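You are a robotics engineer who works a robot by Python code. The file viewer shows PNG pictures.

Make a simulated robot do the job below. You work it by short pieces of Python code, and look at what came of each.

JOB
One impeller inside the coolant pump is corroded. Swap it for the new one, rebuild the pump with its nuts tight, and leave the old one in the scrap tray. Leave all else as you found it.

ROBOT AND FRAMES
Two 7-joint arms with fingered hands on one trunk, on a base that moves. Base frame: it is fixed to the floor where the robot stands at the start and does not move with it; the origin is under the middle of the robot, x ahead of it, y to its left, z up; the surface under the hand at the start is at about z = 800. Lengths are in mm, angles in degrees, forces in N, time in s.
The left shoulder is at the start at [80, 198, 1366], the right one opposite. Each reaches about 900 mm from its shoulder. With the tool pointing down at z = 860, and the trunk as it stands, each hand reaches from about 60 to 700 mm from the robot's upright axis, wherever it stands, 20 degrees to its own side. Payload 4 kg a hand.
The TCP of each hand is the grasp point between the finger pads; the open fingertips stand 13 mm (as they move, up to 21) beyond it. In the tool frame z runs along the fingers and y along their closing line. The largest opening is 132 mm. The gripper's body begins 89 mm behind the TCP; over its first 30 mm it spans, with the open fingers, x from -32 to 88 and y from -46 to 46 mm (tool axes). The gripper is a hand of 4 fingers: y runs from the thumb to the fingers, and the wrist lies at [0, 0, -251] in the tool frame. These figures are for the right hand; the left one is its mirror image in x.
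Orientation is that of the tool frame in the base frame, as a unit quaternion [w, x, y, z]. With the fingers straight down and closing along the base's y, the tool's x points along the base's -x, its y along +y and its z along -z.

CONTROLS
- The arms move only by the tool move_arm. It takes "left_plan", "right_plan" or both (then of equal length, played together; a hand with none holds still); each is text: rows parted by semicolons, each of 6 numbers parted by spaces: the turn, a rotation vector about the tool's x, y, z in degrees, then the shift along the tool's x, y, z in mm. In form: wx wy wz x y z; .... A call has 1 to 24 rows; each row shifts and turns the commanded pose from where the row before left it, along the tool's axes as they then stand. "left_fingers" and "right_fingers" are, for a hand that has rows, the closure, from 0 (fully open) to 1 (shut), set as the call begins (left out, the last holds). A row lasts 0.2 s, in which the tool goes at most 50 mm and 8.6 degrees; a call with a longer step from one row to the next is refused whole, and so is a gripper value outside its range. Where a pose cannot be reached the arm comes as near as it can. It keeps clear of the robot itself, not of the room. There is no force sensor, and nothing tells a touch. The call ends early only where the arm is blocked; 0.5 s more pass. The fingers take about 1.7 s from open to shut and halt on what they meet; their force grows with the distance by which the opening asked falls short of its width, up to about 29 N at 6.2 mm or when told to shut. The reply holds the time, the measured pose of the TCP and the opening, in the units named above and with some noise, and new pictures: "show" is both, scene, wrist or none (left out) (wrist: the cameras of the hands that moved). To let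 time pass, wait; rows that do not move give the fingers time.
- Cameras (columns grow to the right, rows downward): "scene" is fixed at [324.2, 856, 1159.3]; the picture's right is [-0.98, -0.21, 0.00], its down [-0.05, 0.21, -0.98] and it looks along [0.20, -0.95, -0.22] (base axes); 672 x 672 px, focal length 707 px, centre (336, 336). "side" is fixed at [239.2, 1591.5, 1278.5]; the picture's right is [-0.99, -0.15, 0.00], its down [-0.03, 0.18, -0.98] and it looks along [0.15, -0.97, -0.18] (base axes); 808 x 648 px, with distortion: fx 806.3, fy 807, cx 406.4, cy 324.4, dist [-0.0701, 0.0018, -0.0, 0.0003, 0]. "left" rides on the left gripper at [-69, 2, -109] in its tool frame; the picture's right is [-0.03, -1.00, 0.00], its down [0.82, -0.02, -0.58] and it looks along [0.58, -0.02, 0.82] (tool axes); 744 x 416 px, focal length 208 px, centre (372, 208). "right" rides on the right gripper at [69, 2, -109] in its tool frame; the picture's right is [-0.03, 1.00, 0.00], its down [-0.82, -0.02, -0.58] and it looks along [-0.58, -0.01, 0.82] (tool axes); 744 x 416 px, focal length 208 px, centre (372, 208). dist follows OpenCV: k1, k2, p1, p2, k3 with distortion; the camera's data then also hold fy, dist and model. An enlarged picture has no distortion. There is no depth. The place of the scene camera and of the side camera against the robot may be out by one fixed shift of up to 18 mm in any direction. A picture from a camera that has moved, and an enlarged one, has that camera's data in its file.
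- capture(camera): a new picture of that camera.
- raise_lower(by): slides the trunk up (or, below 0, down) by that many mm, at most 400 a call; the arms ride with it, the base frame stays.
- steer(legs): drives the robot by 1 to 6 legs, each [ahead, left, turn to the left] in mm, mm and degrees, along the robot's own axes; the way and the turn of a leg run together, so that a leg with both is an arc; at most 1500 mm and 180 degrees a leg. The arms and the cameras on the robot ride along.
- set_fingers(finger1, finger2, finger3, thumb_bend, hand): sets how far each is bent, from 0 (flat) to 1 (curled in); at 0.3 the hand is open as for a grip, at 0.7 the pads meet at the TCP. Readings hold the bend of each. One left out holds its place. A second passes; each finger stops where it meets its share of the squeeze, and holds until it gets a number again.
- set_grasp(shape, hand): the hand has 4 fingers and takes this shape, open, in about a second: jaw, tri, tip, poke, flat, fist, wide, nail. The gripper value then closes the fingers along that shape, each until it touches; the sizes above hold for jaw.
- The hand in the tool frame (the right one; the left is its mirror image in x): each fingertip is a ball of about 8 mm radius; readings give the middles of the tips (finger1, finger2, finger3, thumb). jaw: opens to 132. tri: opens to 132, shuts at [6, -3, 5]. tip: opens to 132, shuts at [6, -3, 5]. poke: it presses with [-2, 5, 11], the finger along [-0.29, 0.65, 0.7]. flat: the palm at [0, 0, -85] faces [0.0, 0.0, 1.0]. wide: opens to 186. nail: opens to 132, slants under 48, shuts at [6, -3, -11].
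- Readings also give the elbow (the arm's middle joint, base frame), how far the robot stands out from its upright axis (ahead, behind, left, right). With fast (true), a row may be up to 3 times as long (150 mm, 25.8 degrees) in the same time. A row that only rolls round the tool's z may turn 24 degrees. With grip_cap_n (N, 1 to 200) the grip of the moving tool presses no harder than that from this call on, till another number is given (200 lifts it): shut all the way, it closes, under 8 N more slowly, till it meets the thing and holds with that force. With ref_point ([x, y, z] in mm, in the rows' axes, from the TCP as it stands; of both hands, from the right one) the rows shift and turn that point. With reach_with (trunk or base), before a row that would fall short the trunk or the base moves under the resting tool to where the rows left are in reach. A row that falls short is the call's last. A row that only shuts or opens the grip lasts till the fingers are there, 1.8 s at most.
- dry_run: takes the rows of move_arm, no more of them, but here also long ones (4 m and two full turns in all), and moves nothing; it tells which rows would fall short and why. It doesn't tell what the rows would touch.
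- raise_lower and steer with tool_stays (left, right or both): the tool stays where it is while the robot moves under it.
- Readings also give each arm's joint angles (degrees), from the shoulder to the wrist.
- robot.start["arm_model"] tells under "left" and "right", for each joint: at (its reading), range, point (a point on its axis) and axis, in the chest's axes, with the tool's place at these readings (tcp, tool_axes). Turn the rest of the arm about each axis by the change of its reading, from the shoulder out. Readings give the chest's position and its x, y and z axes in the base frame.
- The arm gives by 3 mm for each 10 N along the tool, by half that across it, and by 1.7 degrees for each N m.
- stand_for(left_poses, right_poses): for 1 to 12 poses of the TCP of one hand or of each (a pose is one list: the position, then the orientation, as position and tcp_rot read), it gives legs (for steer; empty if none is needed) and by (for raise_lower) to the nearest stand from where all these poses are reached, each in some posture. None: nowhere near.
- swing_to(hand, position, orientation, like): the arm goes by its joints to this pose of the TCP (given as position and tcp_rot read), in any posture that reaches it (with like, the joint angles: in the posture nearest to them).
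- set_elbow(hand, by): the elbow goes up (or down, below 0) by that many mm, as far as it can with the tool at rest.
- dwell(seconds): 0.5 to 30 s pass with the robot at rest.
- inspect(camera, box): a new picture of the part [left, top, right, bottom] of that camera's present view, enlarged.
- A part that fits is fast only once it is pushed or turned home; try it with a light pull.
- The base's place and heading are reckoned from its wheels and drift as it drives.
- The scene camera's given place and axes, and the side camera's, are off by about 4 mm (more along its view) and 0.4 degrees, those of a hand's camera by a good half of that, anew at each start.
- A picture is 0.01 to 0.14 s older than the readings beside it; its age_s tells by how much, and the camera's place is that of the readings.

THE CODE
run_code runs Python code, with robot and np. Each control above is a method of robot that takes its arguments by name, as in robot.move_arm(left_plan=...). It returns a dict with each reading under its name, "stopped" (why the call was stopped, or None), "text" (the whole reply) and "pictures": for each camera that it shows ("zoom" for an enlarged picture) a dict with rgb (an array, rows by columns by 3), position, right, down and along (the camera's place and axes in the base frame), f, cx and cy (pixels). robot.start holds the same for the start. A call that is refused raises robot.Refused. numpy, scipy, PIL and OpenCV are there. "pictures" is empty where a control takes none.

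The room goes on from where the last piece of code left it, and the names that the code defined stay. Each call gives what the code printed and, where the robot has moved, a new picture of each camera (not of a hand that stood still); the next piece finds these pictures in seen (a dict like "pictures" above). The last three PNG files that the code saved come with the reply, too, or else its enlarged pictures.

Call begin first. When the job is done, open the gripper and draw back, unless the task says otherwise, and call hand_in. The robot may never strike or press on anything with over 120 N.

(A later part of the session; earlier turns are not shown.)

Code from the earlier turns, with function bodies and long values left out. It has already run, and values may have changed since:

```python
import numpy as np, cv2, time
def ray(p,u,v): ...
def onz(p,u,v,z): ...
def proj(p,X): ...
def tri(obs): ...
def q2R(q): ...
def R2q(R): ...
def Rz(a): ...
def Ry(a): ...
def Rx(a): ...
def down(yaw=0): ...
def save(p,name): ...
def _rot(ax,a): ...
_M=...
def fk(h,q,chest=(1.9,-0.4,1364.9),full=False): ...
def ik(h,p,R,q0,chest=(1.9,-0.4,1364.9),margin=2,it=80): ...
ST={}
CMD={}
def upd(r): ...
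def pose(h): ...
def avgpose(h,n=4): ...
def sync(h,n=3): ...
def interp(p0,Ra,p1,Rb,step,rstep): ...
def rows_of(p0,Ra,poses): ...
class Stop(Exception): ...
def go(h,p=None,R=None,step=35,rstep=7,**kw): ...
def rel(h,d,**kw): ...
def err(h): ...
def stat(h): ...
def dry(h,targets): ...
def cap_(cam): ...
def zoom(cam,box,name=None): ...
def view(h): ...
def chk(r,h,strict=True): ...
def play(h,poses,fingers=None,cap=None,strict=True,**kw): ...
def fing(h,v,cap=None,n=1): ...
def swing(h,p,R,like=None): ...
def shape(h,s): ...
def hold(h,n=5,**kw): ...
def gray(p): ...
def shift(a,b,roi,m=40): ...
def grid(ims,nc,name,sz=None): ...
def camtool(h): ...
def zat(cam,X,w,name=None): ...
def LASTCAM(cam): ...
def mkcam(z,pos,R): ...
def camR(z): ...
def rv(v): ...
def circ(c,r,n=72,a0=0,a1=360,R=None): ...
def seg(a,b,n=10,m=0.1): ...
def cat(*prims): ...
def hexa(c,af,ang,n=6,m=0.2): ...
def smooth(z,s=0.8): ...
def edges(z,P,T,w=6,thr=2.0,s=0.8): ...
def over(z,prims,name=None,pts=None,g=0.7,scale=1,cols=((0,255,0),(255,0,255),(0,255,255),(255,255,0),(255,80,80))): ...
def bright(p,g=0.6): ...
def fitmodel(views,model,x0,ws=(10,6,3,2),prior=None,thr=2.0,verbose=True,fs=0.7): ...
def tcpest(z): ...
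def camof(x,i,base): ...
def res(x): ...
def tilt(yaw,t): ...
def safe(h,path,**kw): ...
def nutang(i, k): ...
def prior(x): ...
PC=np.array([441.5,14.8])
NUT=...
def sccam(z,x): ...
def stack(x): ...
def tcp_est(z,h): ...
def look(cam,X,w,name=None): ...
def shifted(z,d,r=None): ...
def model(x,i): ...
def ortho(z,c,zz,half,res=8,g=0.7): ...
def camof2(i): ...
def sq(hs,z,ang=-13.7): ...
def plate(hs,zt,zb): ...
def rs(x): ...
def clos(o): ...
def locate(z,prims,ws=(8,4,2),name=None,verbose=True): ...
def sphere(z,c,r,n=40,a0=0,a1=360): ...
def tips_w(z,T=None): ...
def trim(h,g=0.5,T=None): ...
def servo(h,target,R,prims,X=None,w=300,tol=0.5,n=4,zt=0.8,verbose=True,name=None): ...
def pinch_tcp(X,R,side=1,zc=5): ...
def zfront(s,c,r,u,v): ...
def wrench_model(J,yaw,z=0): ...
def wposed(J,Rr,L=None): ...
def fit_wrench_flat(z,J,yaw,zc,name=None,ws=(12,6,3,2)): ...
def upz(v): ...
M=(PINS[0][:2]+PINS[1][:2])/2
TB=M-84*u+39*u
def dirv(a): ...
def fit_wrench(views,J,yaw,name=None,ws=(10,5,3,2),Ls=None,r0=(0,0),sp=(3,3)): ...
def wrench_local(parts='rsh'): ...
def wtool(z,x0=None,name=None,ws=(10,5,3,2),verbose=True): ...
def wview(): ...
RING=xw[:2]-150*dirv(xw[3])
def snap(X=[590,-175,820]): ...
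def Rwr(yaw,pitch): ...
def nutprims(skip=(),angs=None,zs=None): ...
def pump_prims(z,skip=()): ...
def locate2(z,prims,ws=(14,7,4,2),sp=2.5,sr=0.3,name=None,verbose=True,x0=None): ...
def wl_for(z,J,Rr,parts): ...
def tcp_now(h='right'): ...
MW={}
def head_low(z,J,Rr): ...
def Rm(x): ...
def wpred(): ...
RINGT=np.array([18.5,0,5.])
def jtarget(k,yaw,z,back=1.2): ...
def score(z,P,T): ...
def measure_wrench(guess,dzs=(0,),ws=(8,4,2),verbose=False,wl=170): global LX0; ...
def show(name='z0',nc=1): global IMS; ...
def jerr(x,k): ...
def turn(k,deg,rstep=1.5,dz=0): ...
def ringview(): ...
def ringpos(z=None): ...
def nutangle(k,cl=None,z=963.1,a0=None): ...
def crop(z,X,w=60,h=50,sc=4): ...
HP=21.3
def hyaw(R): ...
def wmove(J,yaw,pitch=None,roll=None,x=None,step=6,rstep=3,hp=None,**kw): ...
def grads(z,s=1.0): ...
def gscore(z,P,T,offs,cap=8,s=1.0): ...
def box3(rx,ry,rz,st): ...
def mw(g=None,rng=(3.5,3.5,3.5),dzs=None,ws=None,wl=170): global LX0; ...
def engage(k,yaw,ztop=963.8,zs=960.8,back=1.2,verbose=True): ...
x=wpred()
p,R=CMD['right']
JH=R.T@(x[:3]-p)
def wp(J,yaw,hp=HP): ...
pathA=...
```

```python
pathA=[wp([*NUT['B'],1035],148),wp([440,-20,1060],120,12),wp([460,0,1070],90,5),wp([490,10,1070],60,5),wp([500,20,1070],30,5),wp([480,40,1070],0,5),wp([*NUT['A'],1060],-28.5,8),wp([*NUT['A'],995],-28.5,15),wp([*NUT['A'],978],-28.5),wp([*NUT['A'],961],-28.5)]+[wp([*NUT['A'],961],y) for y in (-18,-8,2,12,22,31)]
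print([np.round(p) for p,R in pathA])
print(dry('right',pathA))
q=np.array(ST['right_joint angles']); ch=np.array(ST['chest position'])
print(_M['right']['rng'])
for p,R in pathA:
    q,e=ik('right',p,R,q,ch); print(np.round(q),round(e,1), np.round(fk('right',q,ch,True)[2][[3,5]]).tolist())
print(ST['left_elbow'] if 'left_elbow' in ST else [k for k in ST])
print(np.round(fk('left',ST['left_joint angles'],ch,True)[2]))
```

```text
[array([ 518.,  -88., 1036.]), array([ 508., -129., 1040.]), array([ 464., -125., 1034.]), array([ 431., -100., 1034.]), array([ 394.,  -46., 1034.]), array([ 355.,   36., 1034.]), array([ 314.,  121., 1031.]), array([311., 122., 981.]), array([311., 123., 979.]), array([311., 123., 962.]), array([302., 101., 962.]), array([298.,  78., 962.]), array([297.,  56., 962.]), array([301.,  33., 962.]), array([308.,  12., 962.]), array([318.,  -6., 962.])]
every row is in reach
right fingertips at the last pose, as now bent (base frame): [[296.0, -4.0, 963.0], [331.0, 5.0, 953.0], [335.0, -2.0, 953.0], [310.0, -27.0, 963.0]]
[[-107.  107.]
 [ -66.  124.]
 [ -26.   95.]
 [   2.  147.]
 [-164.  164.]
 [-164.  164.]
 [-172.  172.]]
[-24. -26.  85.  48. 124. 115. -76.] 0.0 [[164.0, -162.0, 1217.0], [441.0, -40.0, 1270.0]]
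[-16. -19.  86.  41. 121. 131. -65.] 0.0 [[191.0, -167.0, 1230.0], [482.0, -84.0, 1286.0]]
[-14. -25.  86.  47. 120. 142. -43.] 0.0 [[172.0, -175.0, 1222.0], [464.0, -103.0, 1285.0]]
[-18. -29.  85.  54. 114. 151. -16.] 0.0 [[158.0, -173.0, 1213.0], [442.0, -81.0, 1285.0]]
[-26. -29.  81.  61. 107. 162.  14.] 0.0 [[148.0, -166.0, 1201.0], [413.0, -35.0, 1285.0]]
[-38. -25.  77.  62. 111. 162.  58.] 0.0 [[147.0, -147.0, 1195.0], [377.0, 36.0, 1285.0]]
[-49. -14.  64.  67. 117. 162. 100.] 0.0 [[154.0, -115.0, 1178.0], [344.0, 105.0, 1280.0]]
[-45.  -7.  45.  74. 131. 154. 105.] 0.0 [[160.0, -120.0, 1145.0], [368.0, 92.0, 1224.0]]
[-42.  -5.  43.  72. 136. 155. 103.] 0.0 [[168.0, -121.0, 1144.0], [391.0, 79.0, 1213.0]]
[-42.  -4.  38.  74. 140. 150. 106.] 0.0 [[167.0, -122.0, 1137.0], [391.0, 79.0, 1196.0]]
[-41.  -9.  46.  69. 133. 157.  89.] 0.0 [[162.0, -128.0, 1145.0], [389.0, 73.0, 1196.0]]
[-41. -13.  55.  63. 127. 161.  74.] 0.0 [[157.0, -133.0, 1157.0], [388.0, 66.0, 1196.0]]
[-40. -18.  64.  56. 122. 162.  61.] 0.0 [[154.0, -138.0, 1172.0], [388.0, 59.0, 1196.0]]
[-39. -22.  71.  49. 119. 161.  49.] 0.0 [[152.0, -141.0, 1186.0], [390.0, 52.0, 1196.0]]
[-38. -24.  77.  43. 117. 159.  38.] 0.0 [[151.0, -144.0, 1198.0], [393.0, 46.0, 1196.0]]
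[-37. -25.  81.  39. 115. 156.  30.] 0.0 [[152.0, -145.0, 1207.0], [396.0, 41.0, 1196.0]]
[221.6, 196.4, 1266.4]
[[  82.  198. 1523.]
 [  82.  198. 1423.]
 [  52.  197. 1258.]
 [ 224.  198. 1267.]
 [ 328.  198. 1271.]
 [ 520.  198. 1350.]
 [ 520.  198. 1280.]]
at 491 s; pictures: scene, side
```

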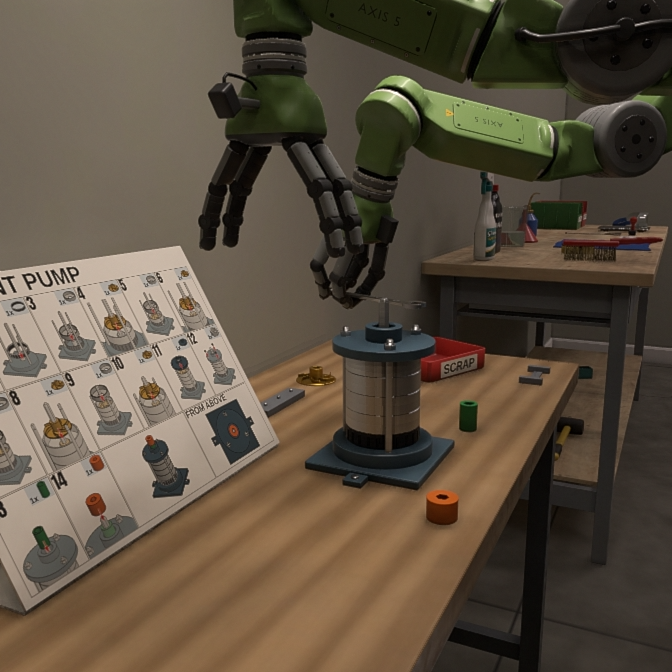

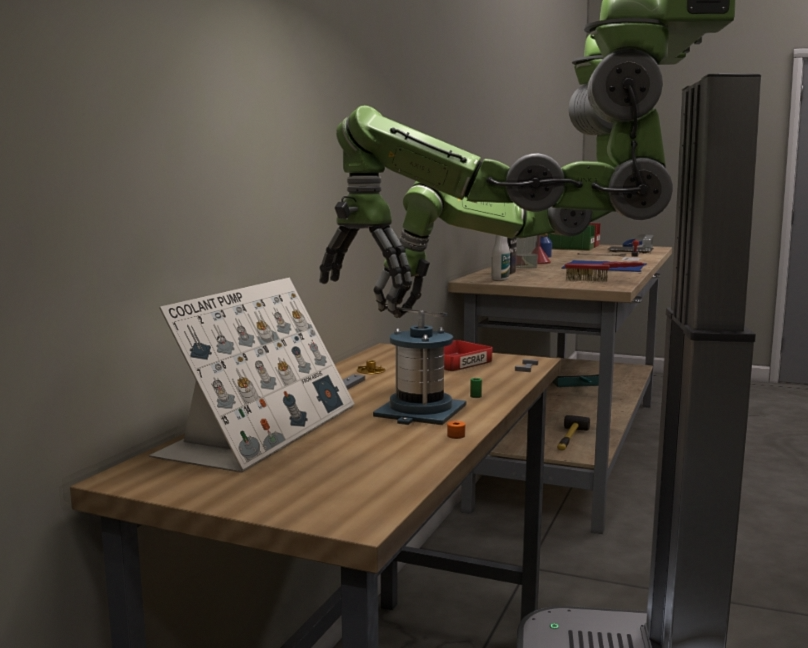

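```python
safe('left',[((545,300,1085),down(64))])
stat('left'); print(np.round(fk('left',ST['left_joint angles'],np.array(ST['chest position']),True)[2]))
pathA=[wp([*NUT['B'],1035],148),wp([440,-20,1060],120,12),wp([460,0,1070],90,5),wp([490,10,1065],60,5),wp([500,20,1060],30,5),wp([470,50,1055],0,5),wp([*NUT['A'],1020],-28.5,8),wp([*NUT['A'],995],-28.5,15),wp([*NUT['A'],980],-28.5)]
safe('right',pathA,step=20,rstep=5); stat('right')
zl=look('left',[*PC,965],190); cl,LX0=locate2(zl,pump_prims(zl),name='z1'); print(LX0)
```

```text
left pos [ 545.4  299.1 1083.8] err [ 0.4 -0.9 -1.2] [ 0.16 -0.04  0.17] open 131.7 q [12.2, 0.6, 82.7, 25.7, 126.0, 139.8, -92.0] chest 1422.9 t 492.6
[[  83.  198. 1523.]
 [  83.  198. 1423.]
 [  85.  198. 1255.]
 [ 252.  234. 1271.]
 [ 353.  256. 1269.]
 [ 545.  298. 1337.]
 [ 545.  298. 1267.]]
right pos [313.1 121.6 982.9] err [ 2.37 -1.22  2.14] [ 0.41  0.01 -0.09] open 9.9 q [-41.4, -7.6, 46.5, 68.8, 140.9, 149.1, 106.7] chest 1433.0 t 506.6
fit n 140 of 212 med 0.25 inl 0.8
[ 2.14  0.44 -1.14 -0.05 -0.25  0.06]
at 507 s; pictures: scene, right, left, side, z1.png
```

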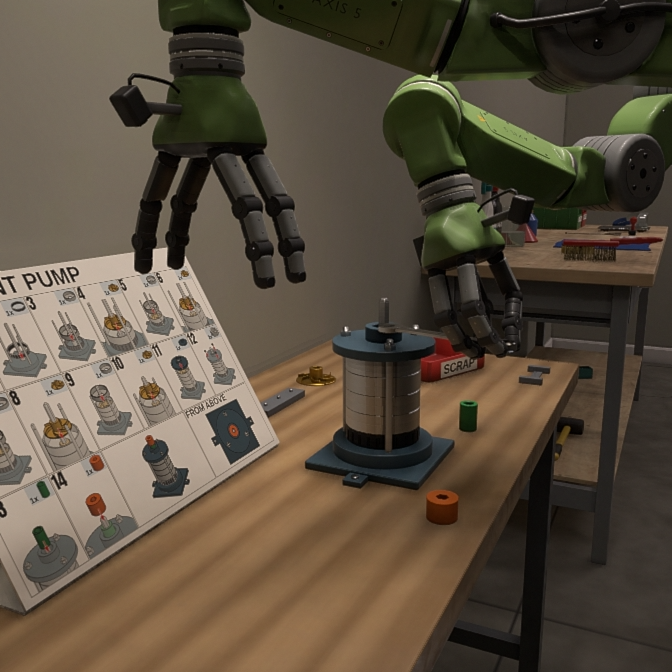

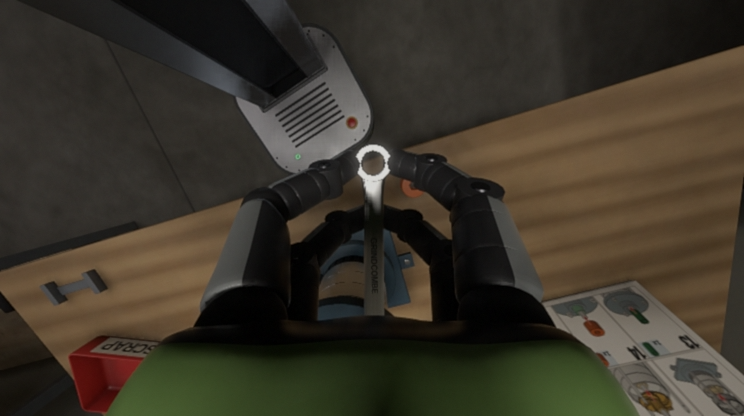

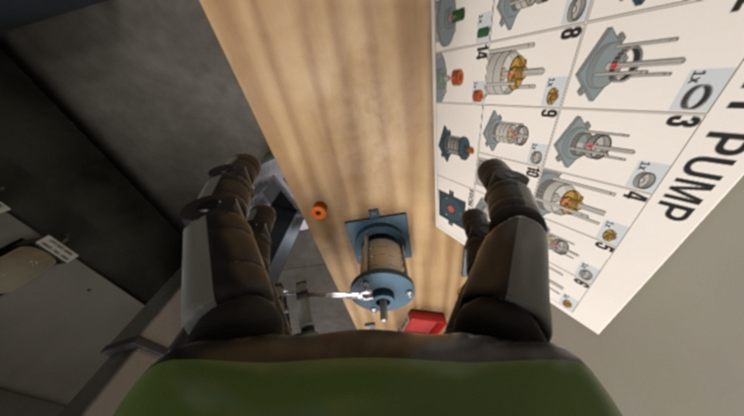

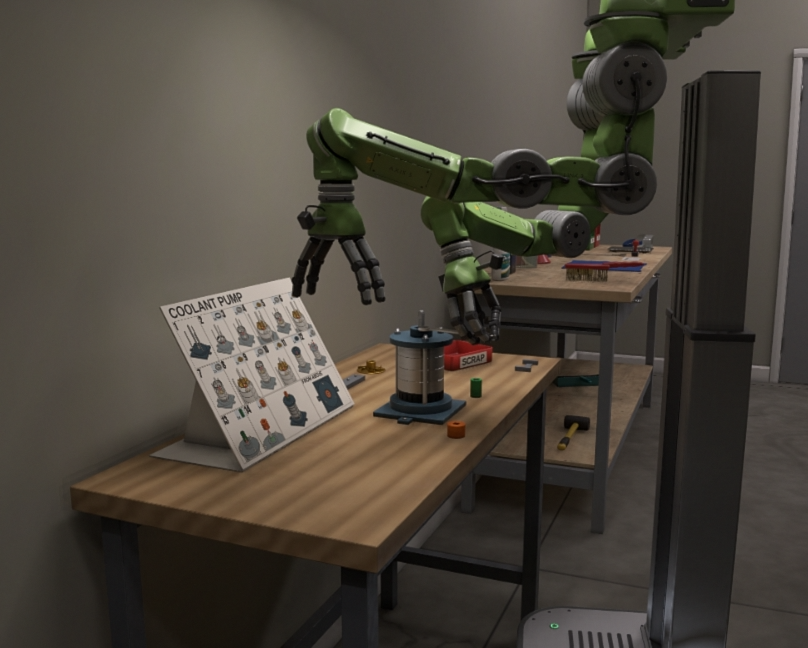

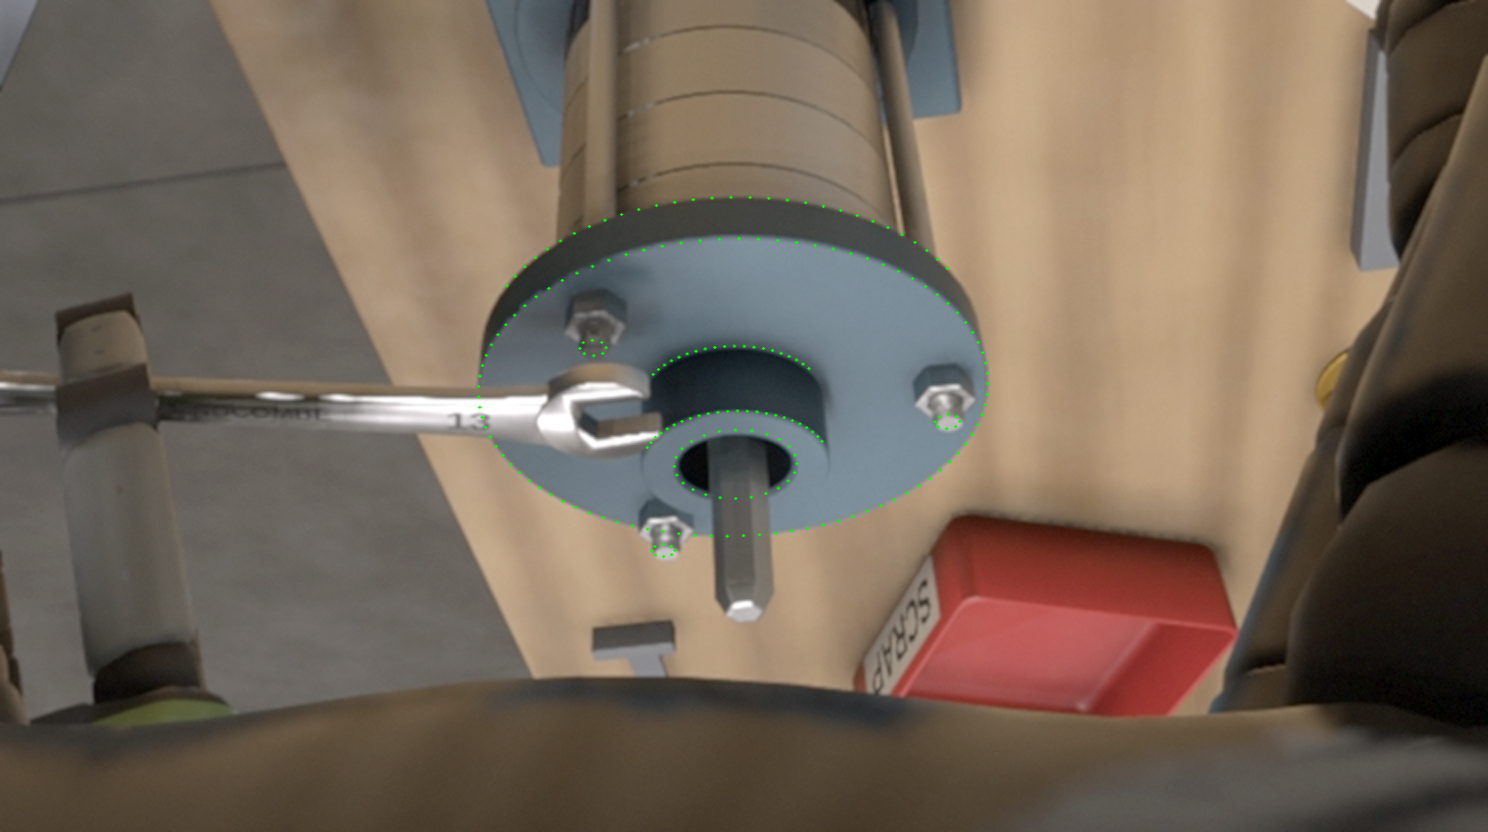

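```python
safe('left',[((520,225,1105),down(66))]); hold('left',3)
zl=look('left',[*PC,965],190); cl,LX0=locate2(zl,pump_prims(zl)); print(LX0)
g=wpred(); g[3]=(g[3]+180)%360-180; print(g)
x=mw(g,rng=(6,6,6)); print(x,jerr(x,'A'),MW['score'])
ok,x=engage('A',-28.5); print(ok,x); show()
```

```text
fit n 142 of 212 med 0.18 inl 0.84
[ 0.66  0.71 -0.23 -0.16 -0.15  0.15]
[426.95  64.57 980.   -27.     1.21   0.58]
[427.98  58.36 978.9  -28.74   1.06   0.47] [  2.47  -5.78 978.9 ] 1.87
  0 [ -1.39  -0.01 968.01] free z 968.0 yaw -28.9 1.81
  1 [ -0.99   0.48 965.42] free z 963.4 yaw -28.6 1.77
  2 [ -0.89  -0.44 966.06] free z 966.8 yaw -28.6 1.77
  3 [ -0.92  -0.11 966.81] free z 966.8 yaw -28.6 1.78
  4 [ -1.23   0.11 965.23] free z 963.4 yaw -28.4 1.78
  5 [ -0.82  -0.02 966.21] free z 966.8 yaw -28.5 1.72
  6 [ -1.67  -0.13 965.47] free z 963.4 yaw -28.3 1.77
  7 [ -1.37  -0.71 967.14] free z 967.1 yaw -28.7 1.78
  8 [ -0.41   0.79 966.64] free z 966.6 yaw -28.1 1.75
  9 [ -1.27  -0.09 966.9 ] free z 966.9 yaw -28.4 1.81
  10 [ -1.03   0.37 965.89] free z 963.4 yaw -28.6 1.77
  11 [ -1.38   0.1  966.02] free z 966.8 yaw -27.9 1.8
  12 [ -0.82  -0.86 963.97] free z 963.4 yaw -29.0 1.82
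  in [ -1.32  -1.17 960.72] [-28.39   1.42  -0.22] 1.72
True [425.39  63.74 960.72 -28.39   1.42  -0.22]
at 529 s; pictures: scene, right, left, side, z0.png
```

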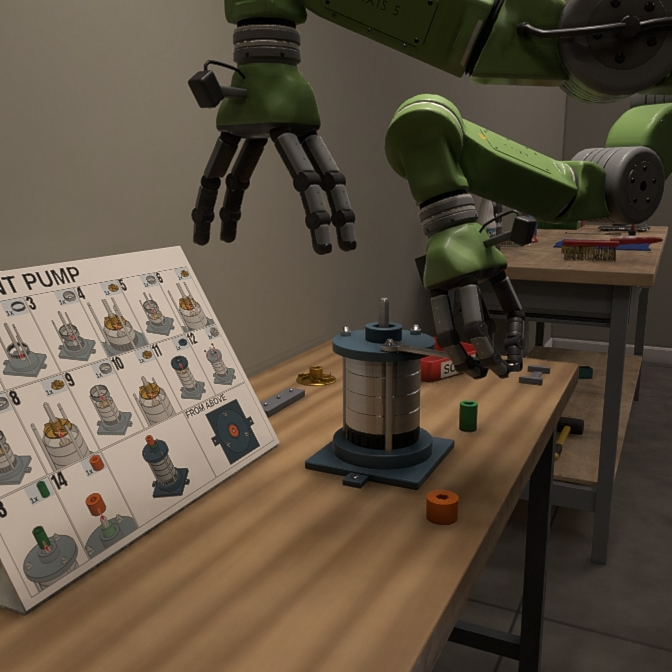

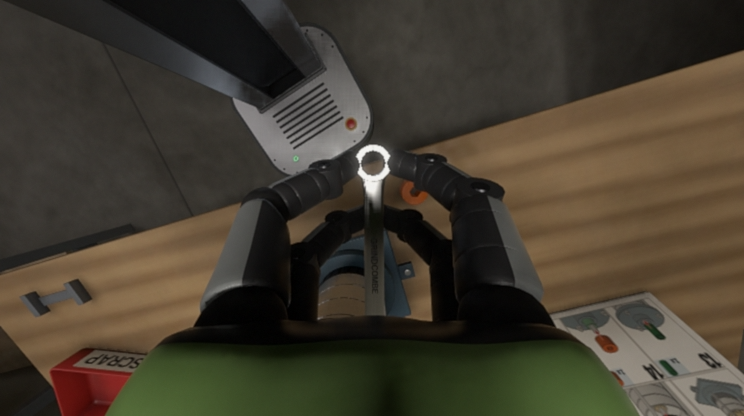

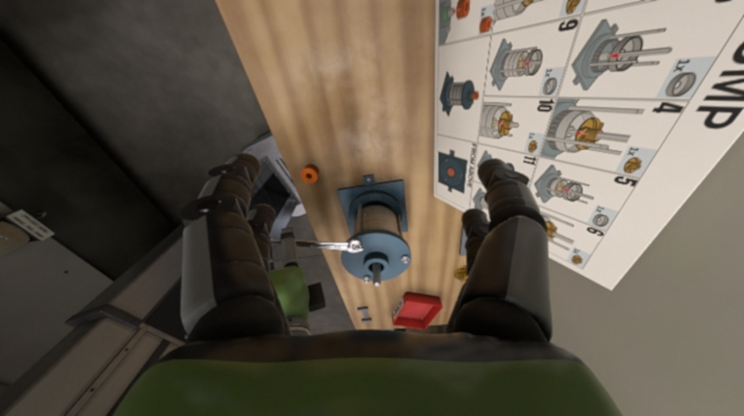

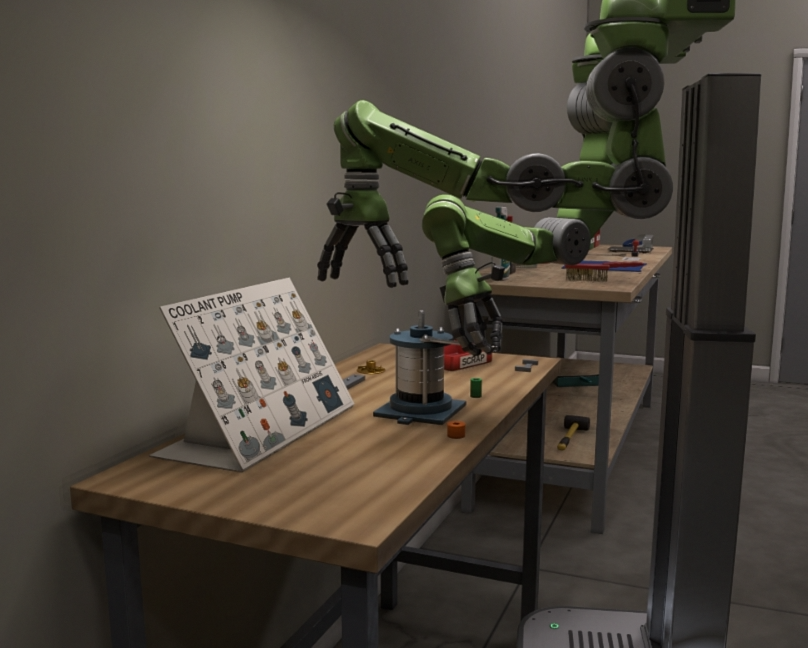

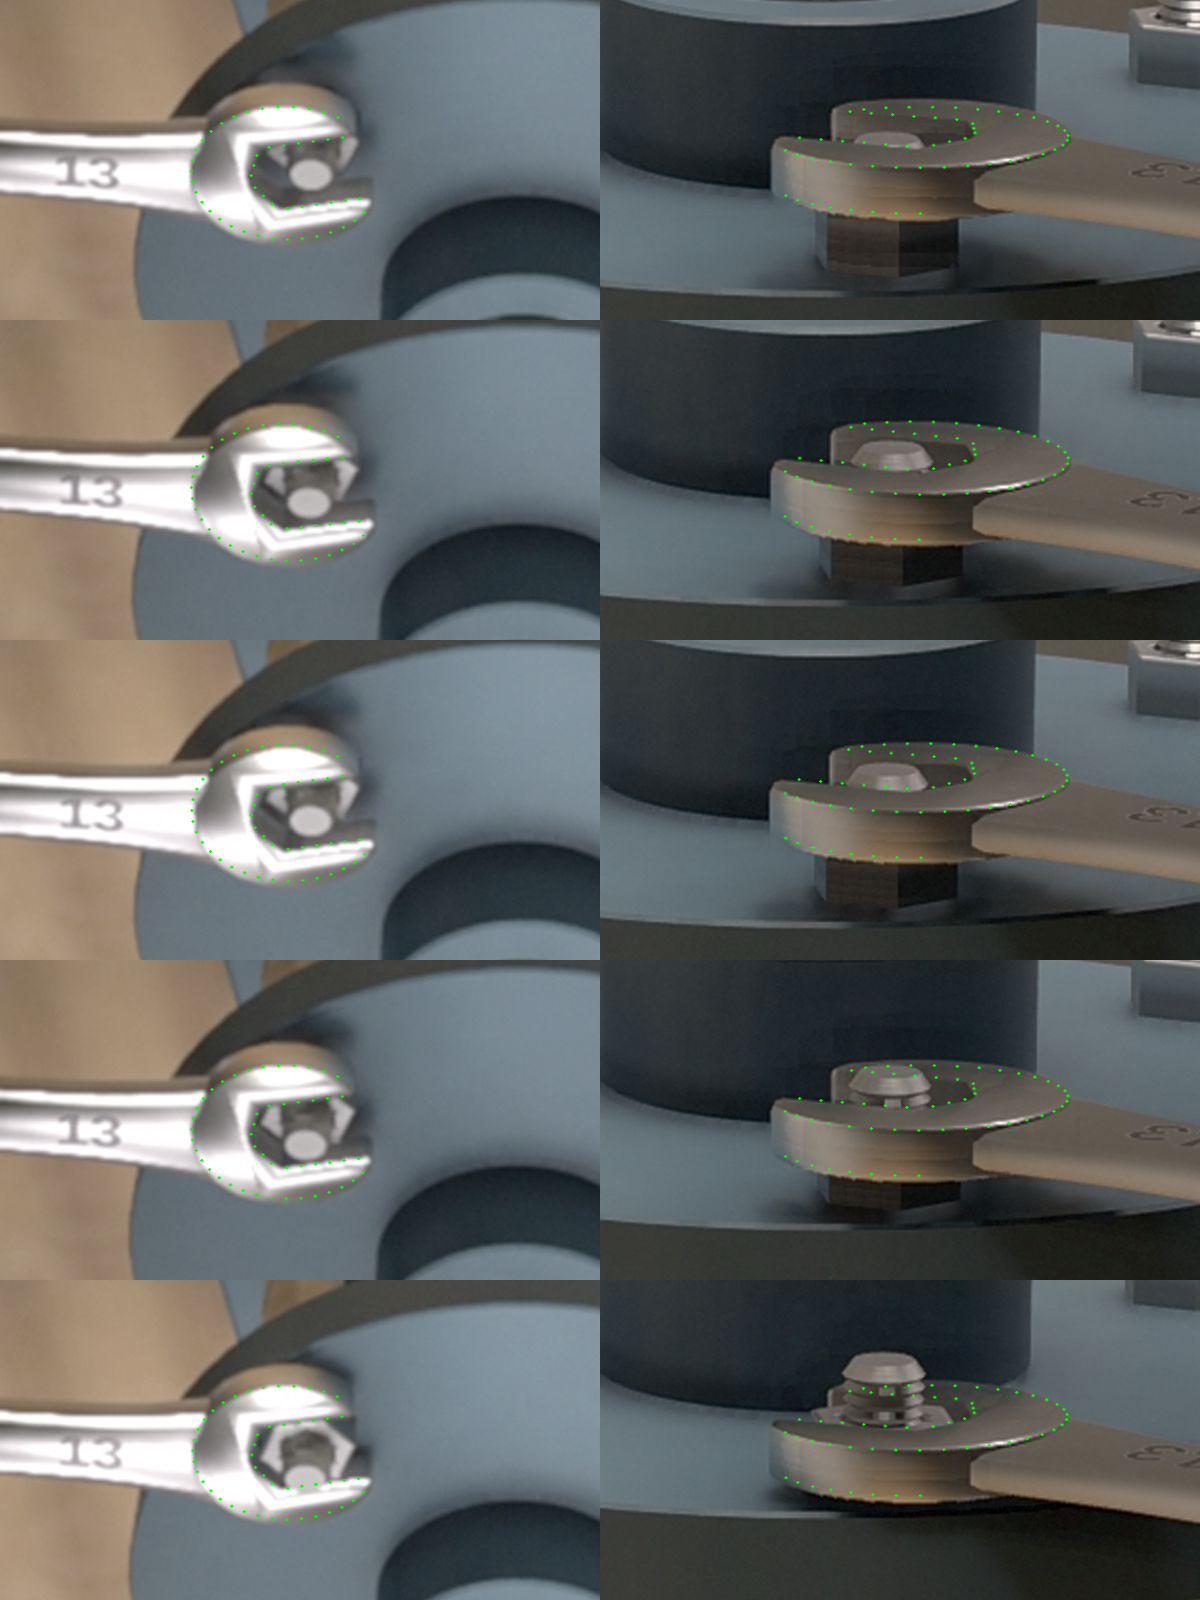

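```python
def tpath(k,degs):
    p,R=CMD['right']; c=np.r_[NUT[k],p[2]]
    return [(c+Rz(d)@(p-c),Rz(d)@R) for d in degs]
t=dry('right',tpath('A',range(5,65,5))); print(t)
if t.startswith('every'):
    for d in (20,20,20):
        turn('A',d); x=mw(rng=(3,3,3)); print(jerr(x,'A'),x,err('right'),ST['right_joint angles'])
show()
```

```text
every row is in reach
right fingertips at the last pose, as now bent (base frame): [[290.0, -4.0, 963.0], [325.0, 4.0, 952.0], [329.0, -3.0, 952.0], [304.0, -28.0, 963.0]]
[ -2.27  -0.93 960.95] [424.81  63.37 960.95  -8.15   0.55  -0.47] (array([ 1.83, -1.43, -2.07]), array([0.36, 0.17, 0.05])) [-41.1, -14.8, 56.9, 61.0, 130.8, 156.5, 78.4]
[ -2.22  -0.78 960.64] [425.32  62.85 960.64  12.11   0.51   0.63] (array([ 2.09, -1.78, -2.37]), array([ 0.33, -0.07, -0.22])) [-39.2, -23.2, 73.1, 46.4, 127.0, 152.5, 57.1]
[ -4.79  -1.   961.16] [424.37  60.4  961.16  31.46   1.18   0.22] (array([ 1.66, -1.49, -0.27]), array([ 0.19, -0.07, -0.24])) [-37.1, -27.4, 84.1, 35.2, 122.2, 148.2, 36.3]
at 540 s; pictures: scene, right, side, z0.png
```

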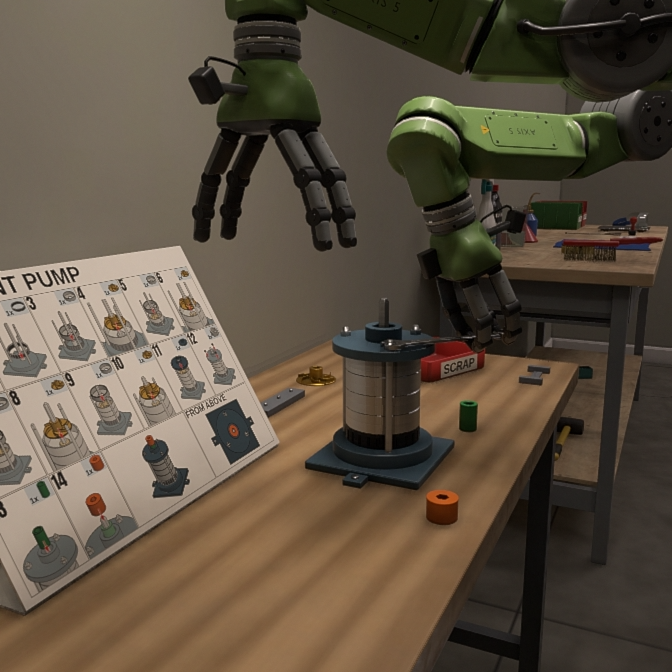

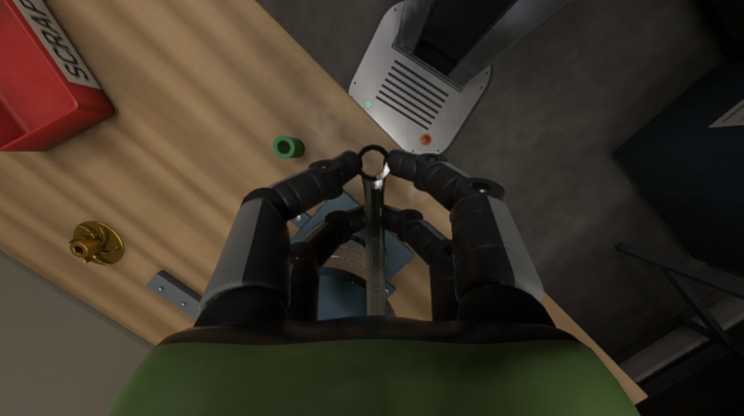

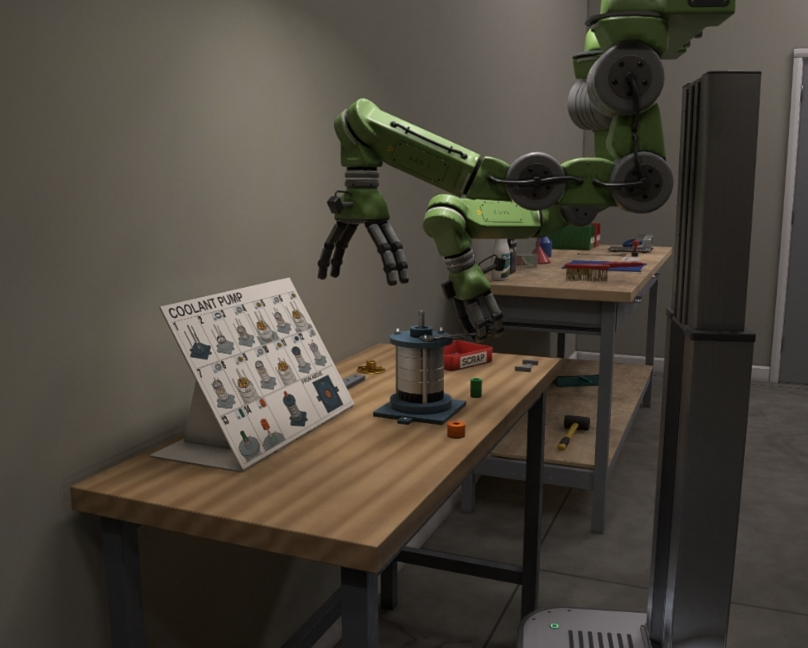

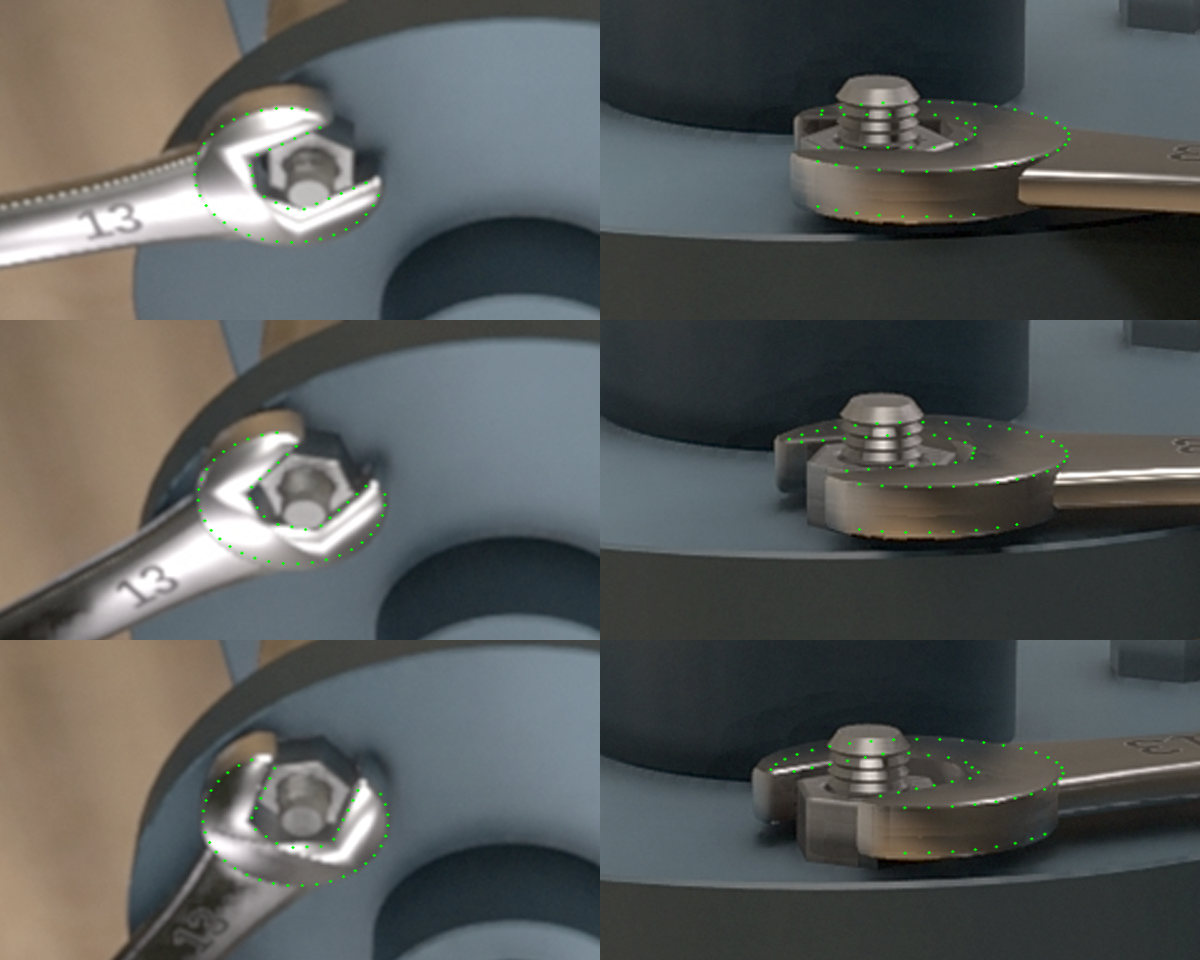

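```python
import time
t0=time.time(); s0=ST['time']
turn('A',-3); rel('right',[0,0,14],step=1.5)
x=mw(np.r_[NUT['A']-3*dirv(45),975,29,0,0],rng=(4,4,5)); print(x)
p,R=CMD['right']; JH=R.T@(x[:3]-p); print(JH)
print({k:ST[k] for k in ST if 'right' in k and ('tip' in k or 'bend' in k or 'finger' in k)})
print('RINGT',RINGT,'RING',RING,'M',M,'TB',TB)
def rp(ring,yaw,hp):
    Rn=Rwr(yaw,hp); return (np.array(ring,float)-Rn@RINGT,Rn)
path=[wp([*NUT['A'],1000],28,17),wp([*NUT['A'],1050],28,8),wp([470,20,1060],35,5),wp([530,-60,1050],40,5),rp([480,-160,980],25,5),rp([530,-165,920],0,8),rp([*RING,870],-13.7,10)]
print([np.round(p) for p,R in path]); print(dry('right',path))
print(time.time()-t0, ST['time']-s0)
show()
```

```text
[426.18  60.63 973.41  28.62   0.36   0.32]
[-124.95   -1.63  -45.64]
{'right_bend': [0.66, 0.72, 0.73, 0.66], 'right_fingertips': [[18.1, 14.7, 4.7], [-18.1, 3.5, 1.7], [-18.7, -4.5, 1.9], [17.6, -13.0, 5.1]]}
RINGT [18.5  0.   5. ] RING [ 555.45 -164.69] M [ 629.84 -184.9 ] TB [ 586.12 -174.24]
[array([309.,   4., 993.]), array([ 311.,    5., 1022.]), array([ 364.,  -52., 1025.]), array([ 431., -141., 1015.]), array([ 497., -152.,  983.]), array([ 549., -165.,  922.]), array([ 574., -169.,  872.])]
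every row is in reach
right fingertips at the last pose, as now bent (base frame): [[562.0, -152.0, 867.0], [594.0, -171.0, 864.0], [592.0, -179.0, 864.0], [555.0, -179.0, 867.0]]
10.110851287841797 3.3999999999999773
at 543 s; pictures: scene, right, side, z0.png
```

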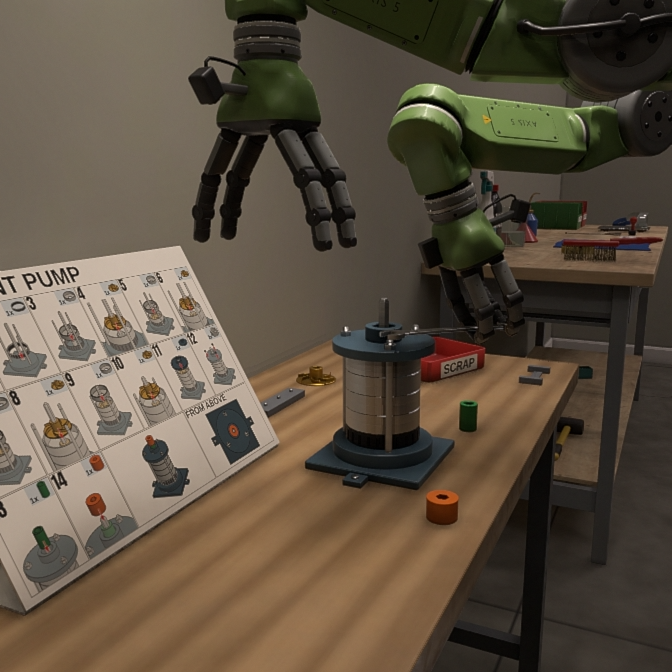

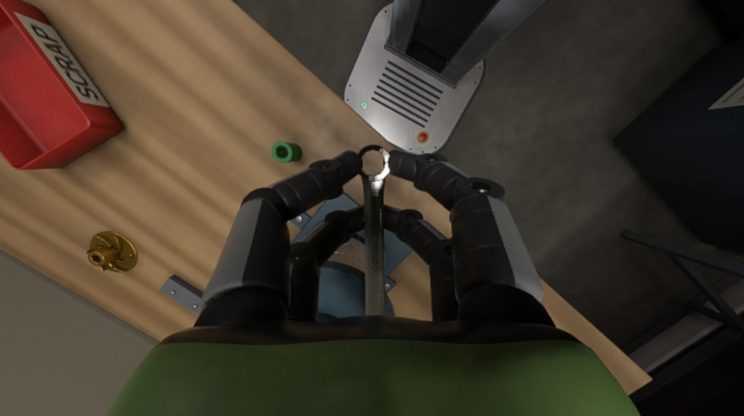

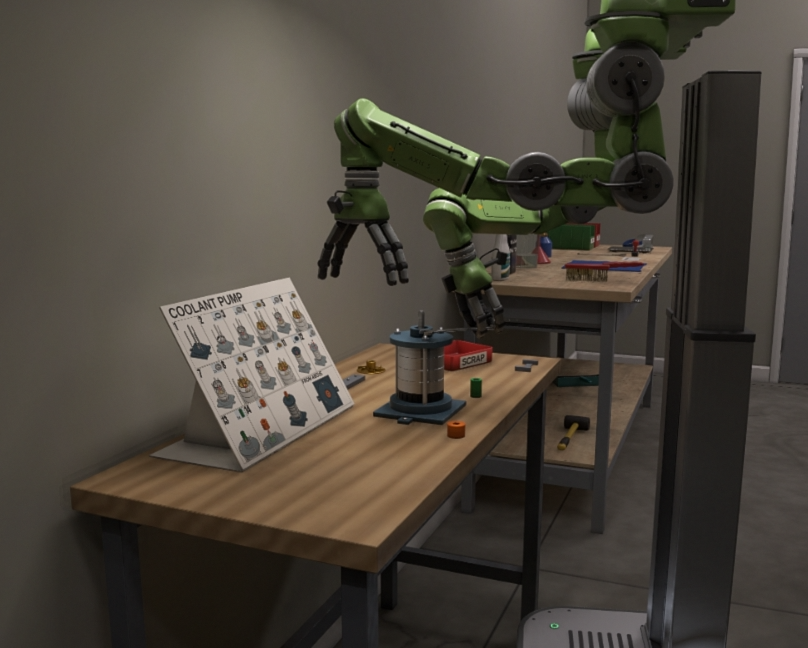

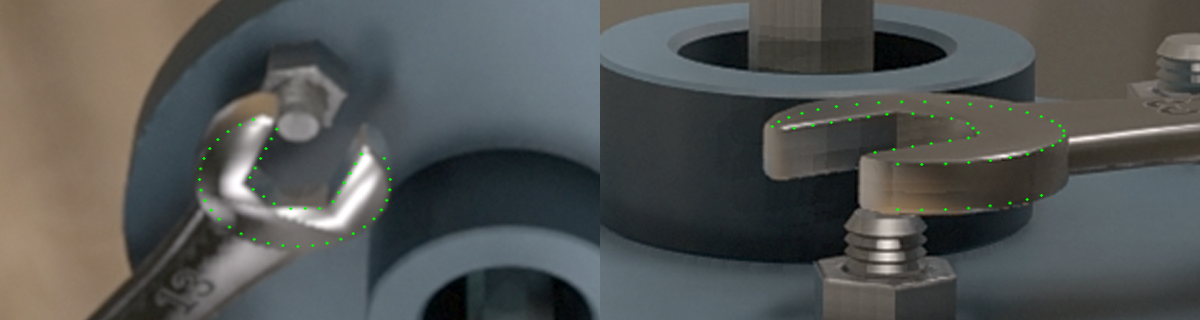

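```python
safe('right',path,step=20,rstep=5)
safe('right',[rp([*RING,830],-13.7,10)],step=8); hold('right',3); stat('right')
s=look('scene',[610,-180,820],110,'z0'); z=look('right',[600,-178,815],300,'z1')
print(tips_w(z))
```

```text
right pos [ 576.5 -170.5  829.2] err [ 2.51 -1.29 -2.51] [ 0.15 -0.08 -0.27] open 9.7 q [-1.7, 39.4, 9.0, 23.7, 153.0, 98.0, 75.1] chest 1419.6 t 556.5
[[ 561.67 -151.87  827.75]
 [ 594.07 -171.48  824.42]
 [ 592.68 -179.37  824.09]
 [ 555.39 -178.85  827.18]]
at 556 s; pictures: scene, right, side, z0.png, z1.png
```

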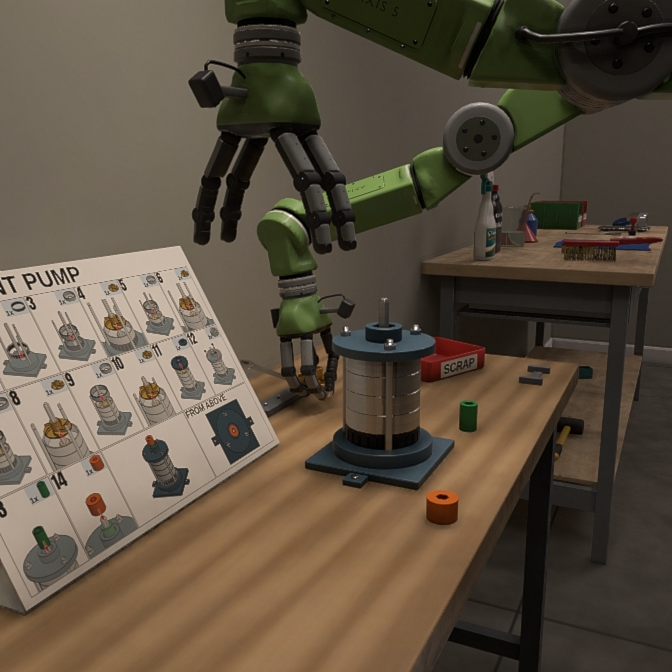

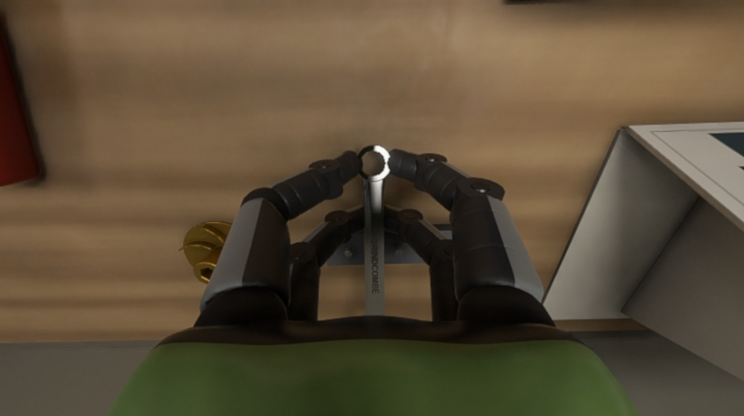

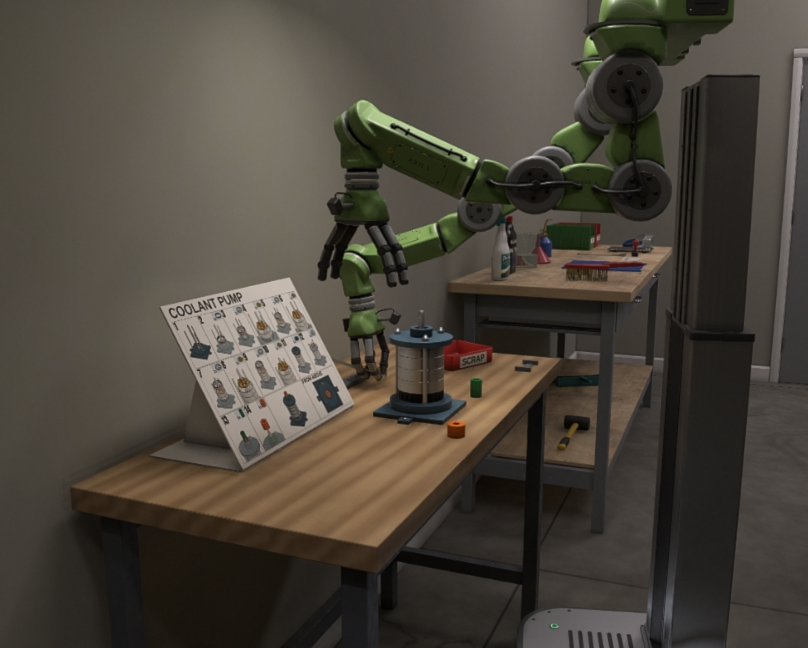

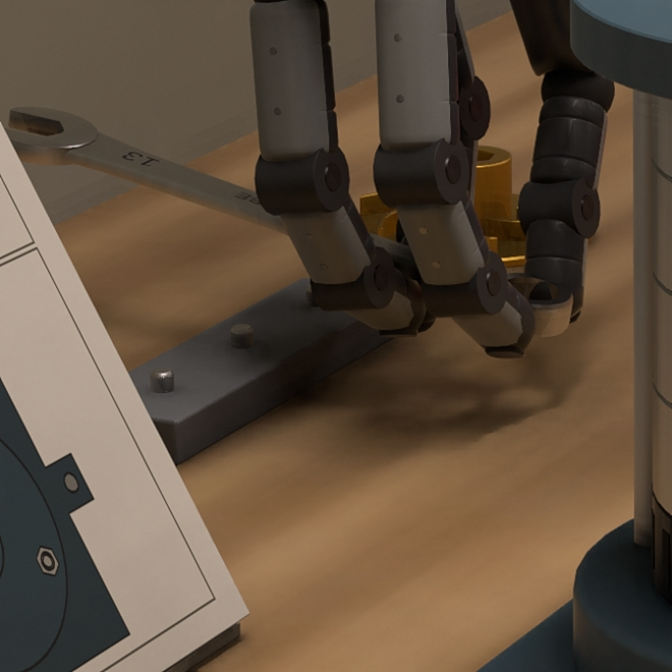

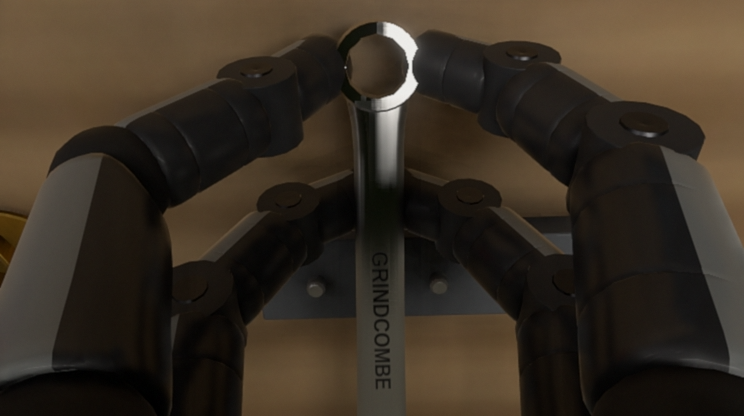

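```python
rel('right',np.r_[-3*dirv(-13.7),-11.5],step=2); hold('right',2); stat('right')
IM=[]
s=look('scene',[610,-180,820],110); IM.append(bright(s,0.7))
print(fing('right',clos(8),cap=7,n=3)); s=look('scene',[610,-180,820],110); IM.append(bright(s,0.7)); print(ST['right_fingertips'])
print(fing('right',clos(15),cap=7,n=3)); s=look('scene',[610,-180,820],110); IM.append(bright(s,0.7)); print(ST['right_fingertips'])
grid(IM,2,'z0')
z=look('right',[600,-178,815],300,'z1'); print(tips_w(z))
```

```text
right pos [ 572.  -169.3  817.6] err [ 0.92 -0.8  -2.61] [ 0.14 -0.08 -0.38] open 9.7 q [-1.8, 41.0, 6.0, 22.9, 154.3, 95.0, 76.3] chest 1419.6 t 559.8
9.2
[[17.7, 14.8, 5.4], [-17.6, 6.4, 4.2], [-17.8, -4.6, 3.3], [18.8, -14.5, 6.2]]
13.5
[[17.9, 17.2, 5.7], [-18.3, 11.9, 4.1], [-17.8, -11.5, 4.6], [17.6, -16.3, 5.9]]
[[ 558.48 -149.52  815.69]
 [ 592.05 -163.37  811.03]
 [ 585.81 -185.93  810.56]
 [ 550.6  -182.09  815.34]]
at 562 s; pictures: scene, right, side, z0.png, z1.png
```

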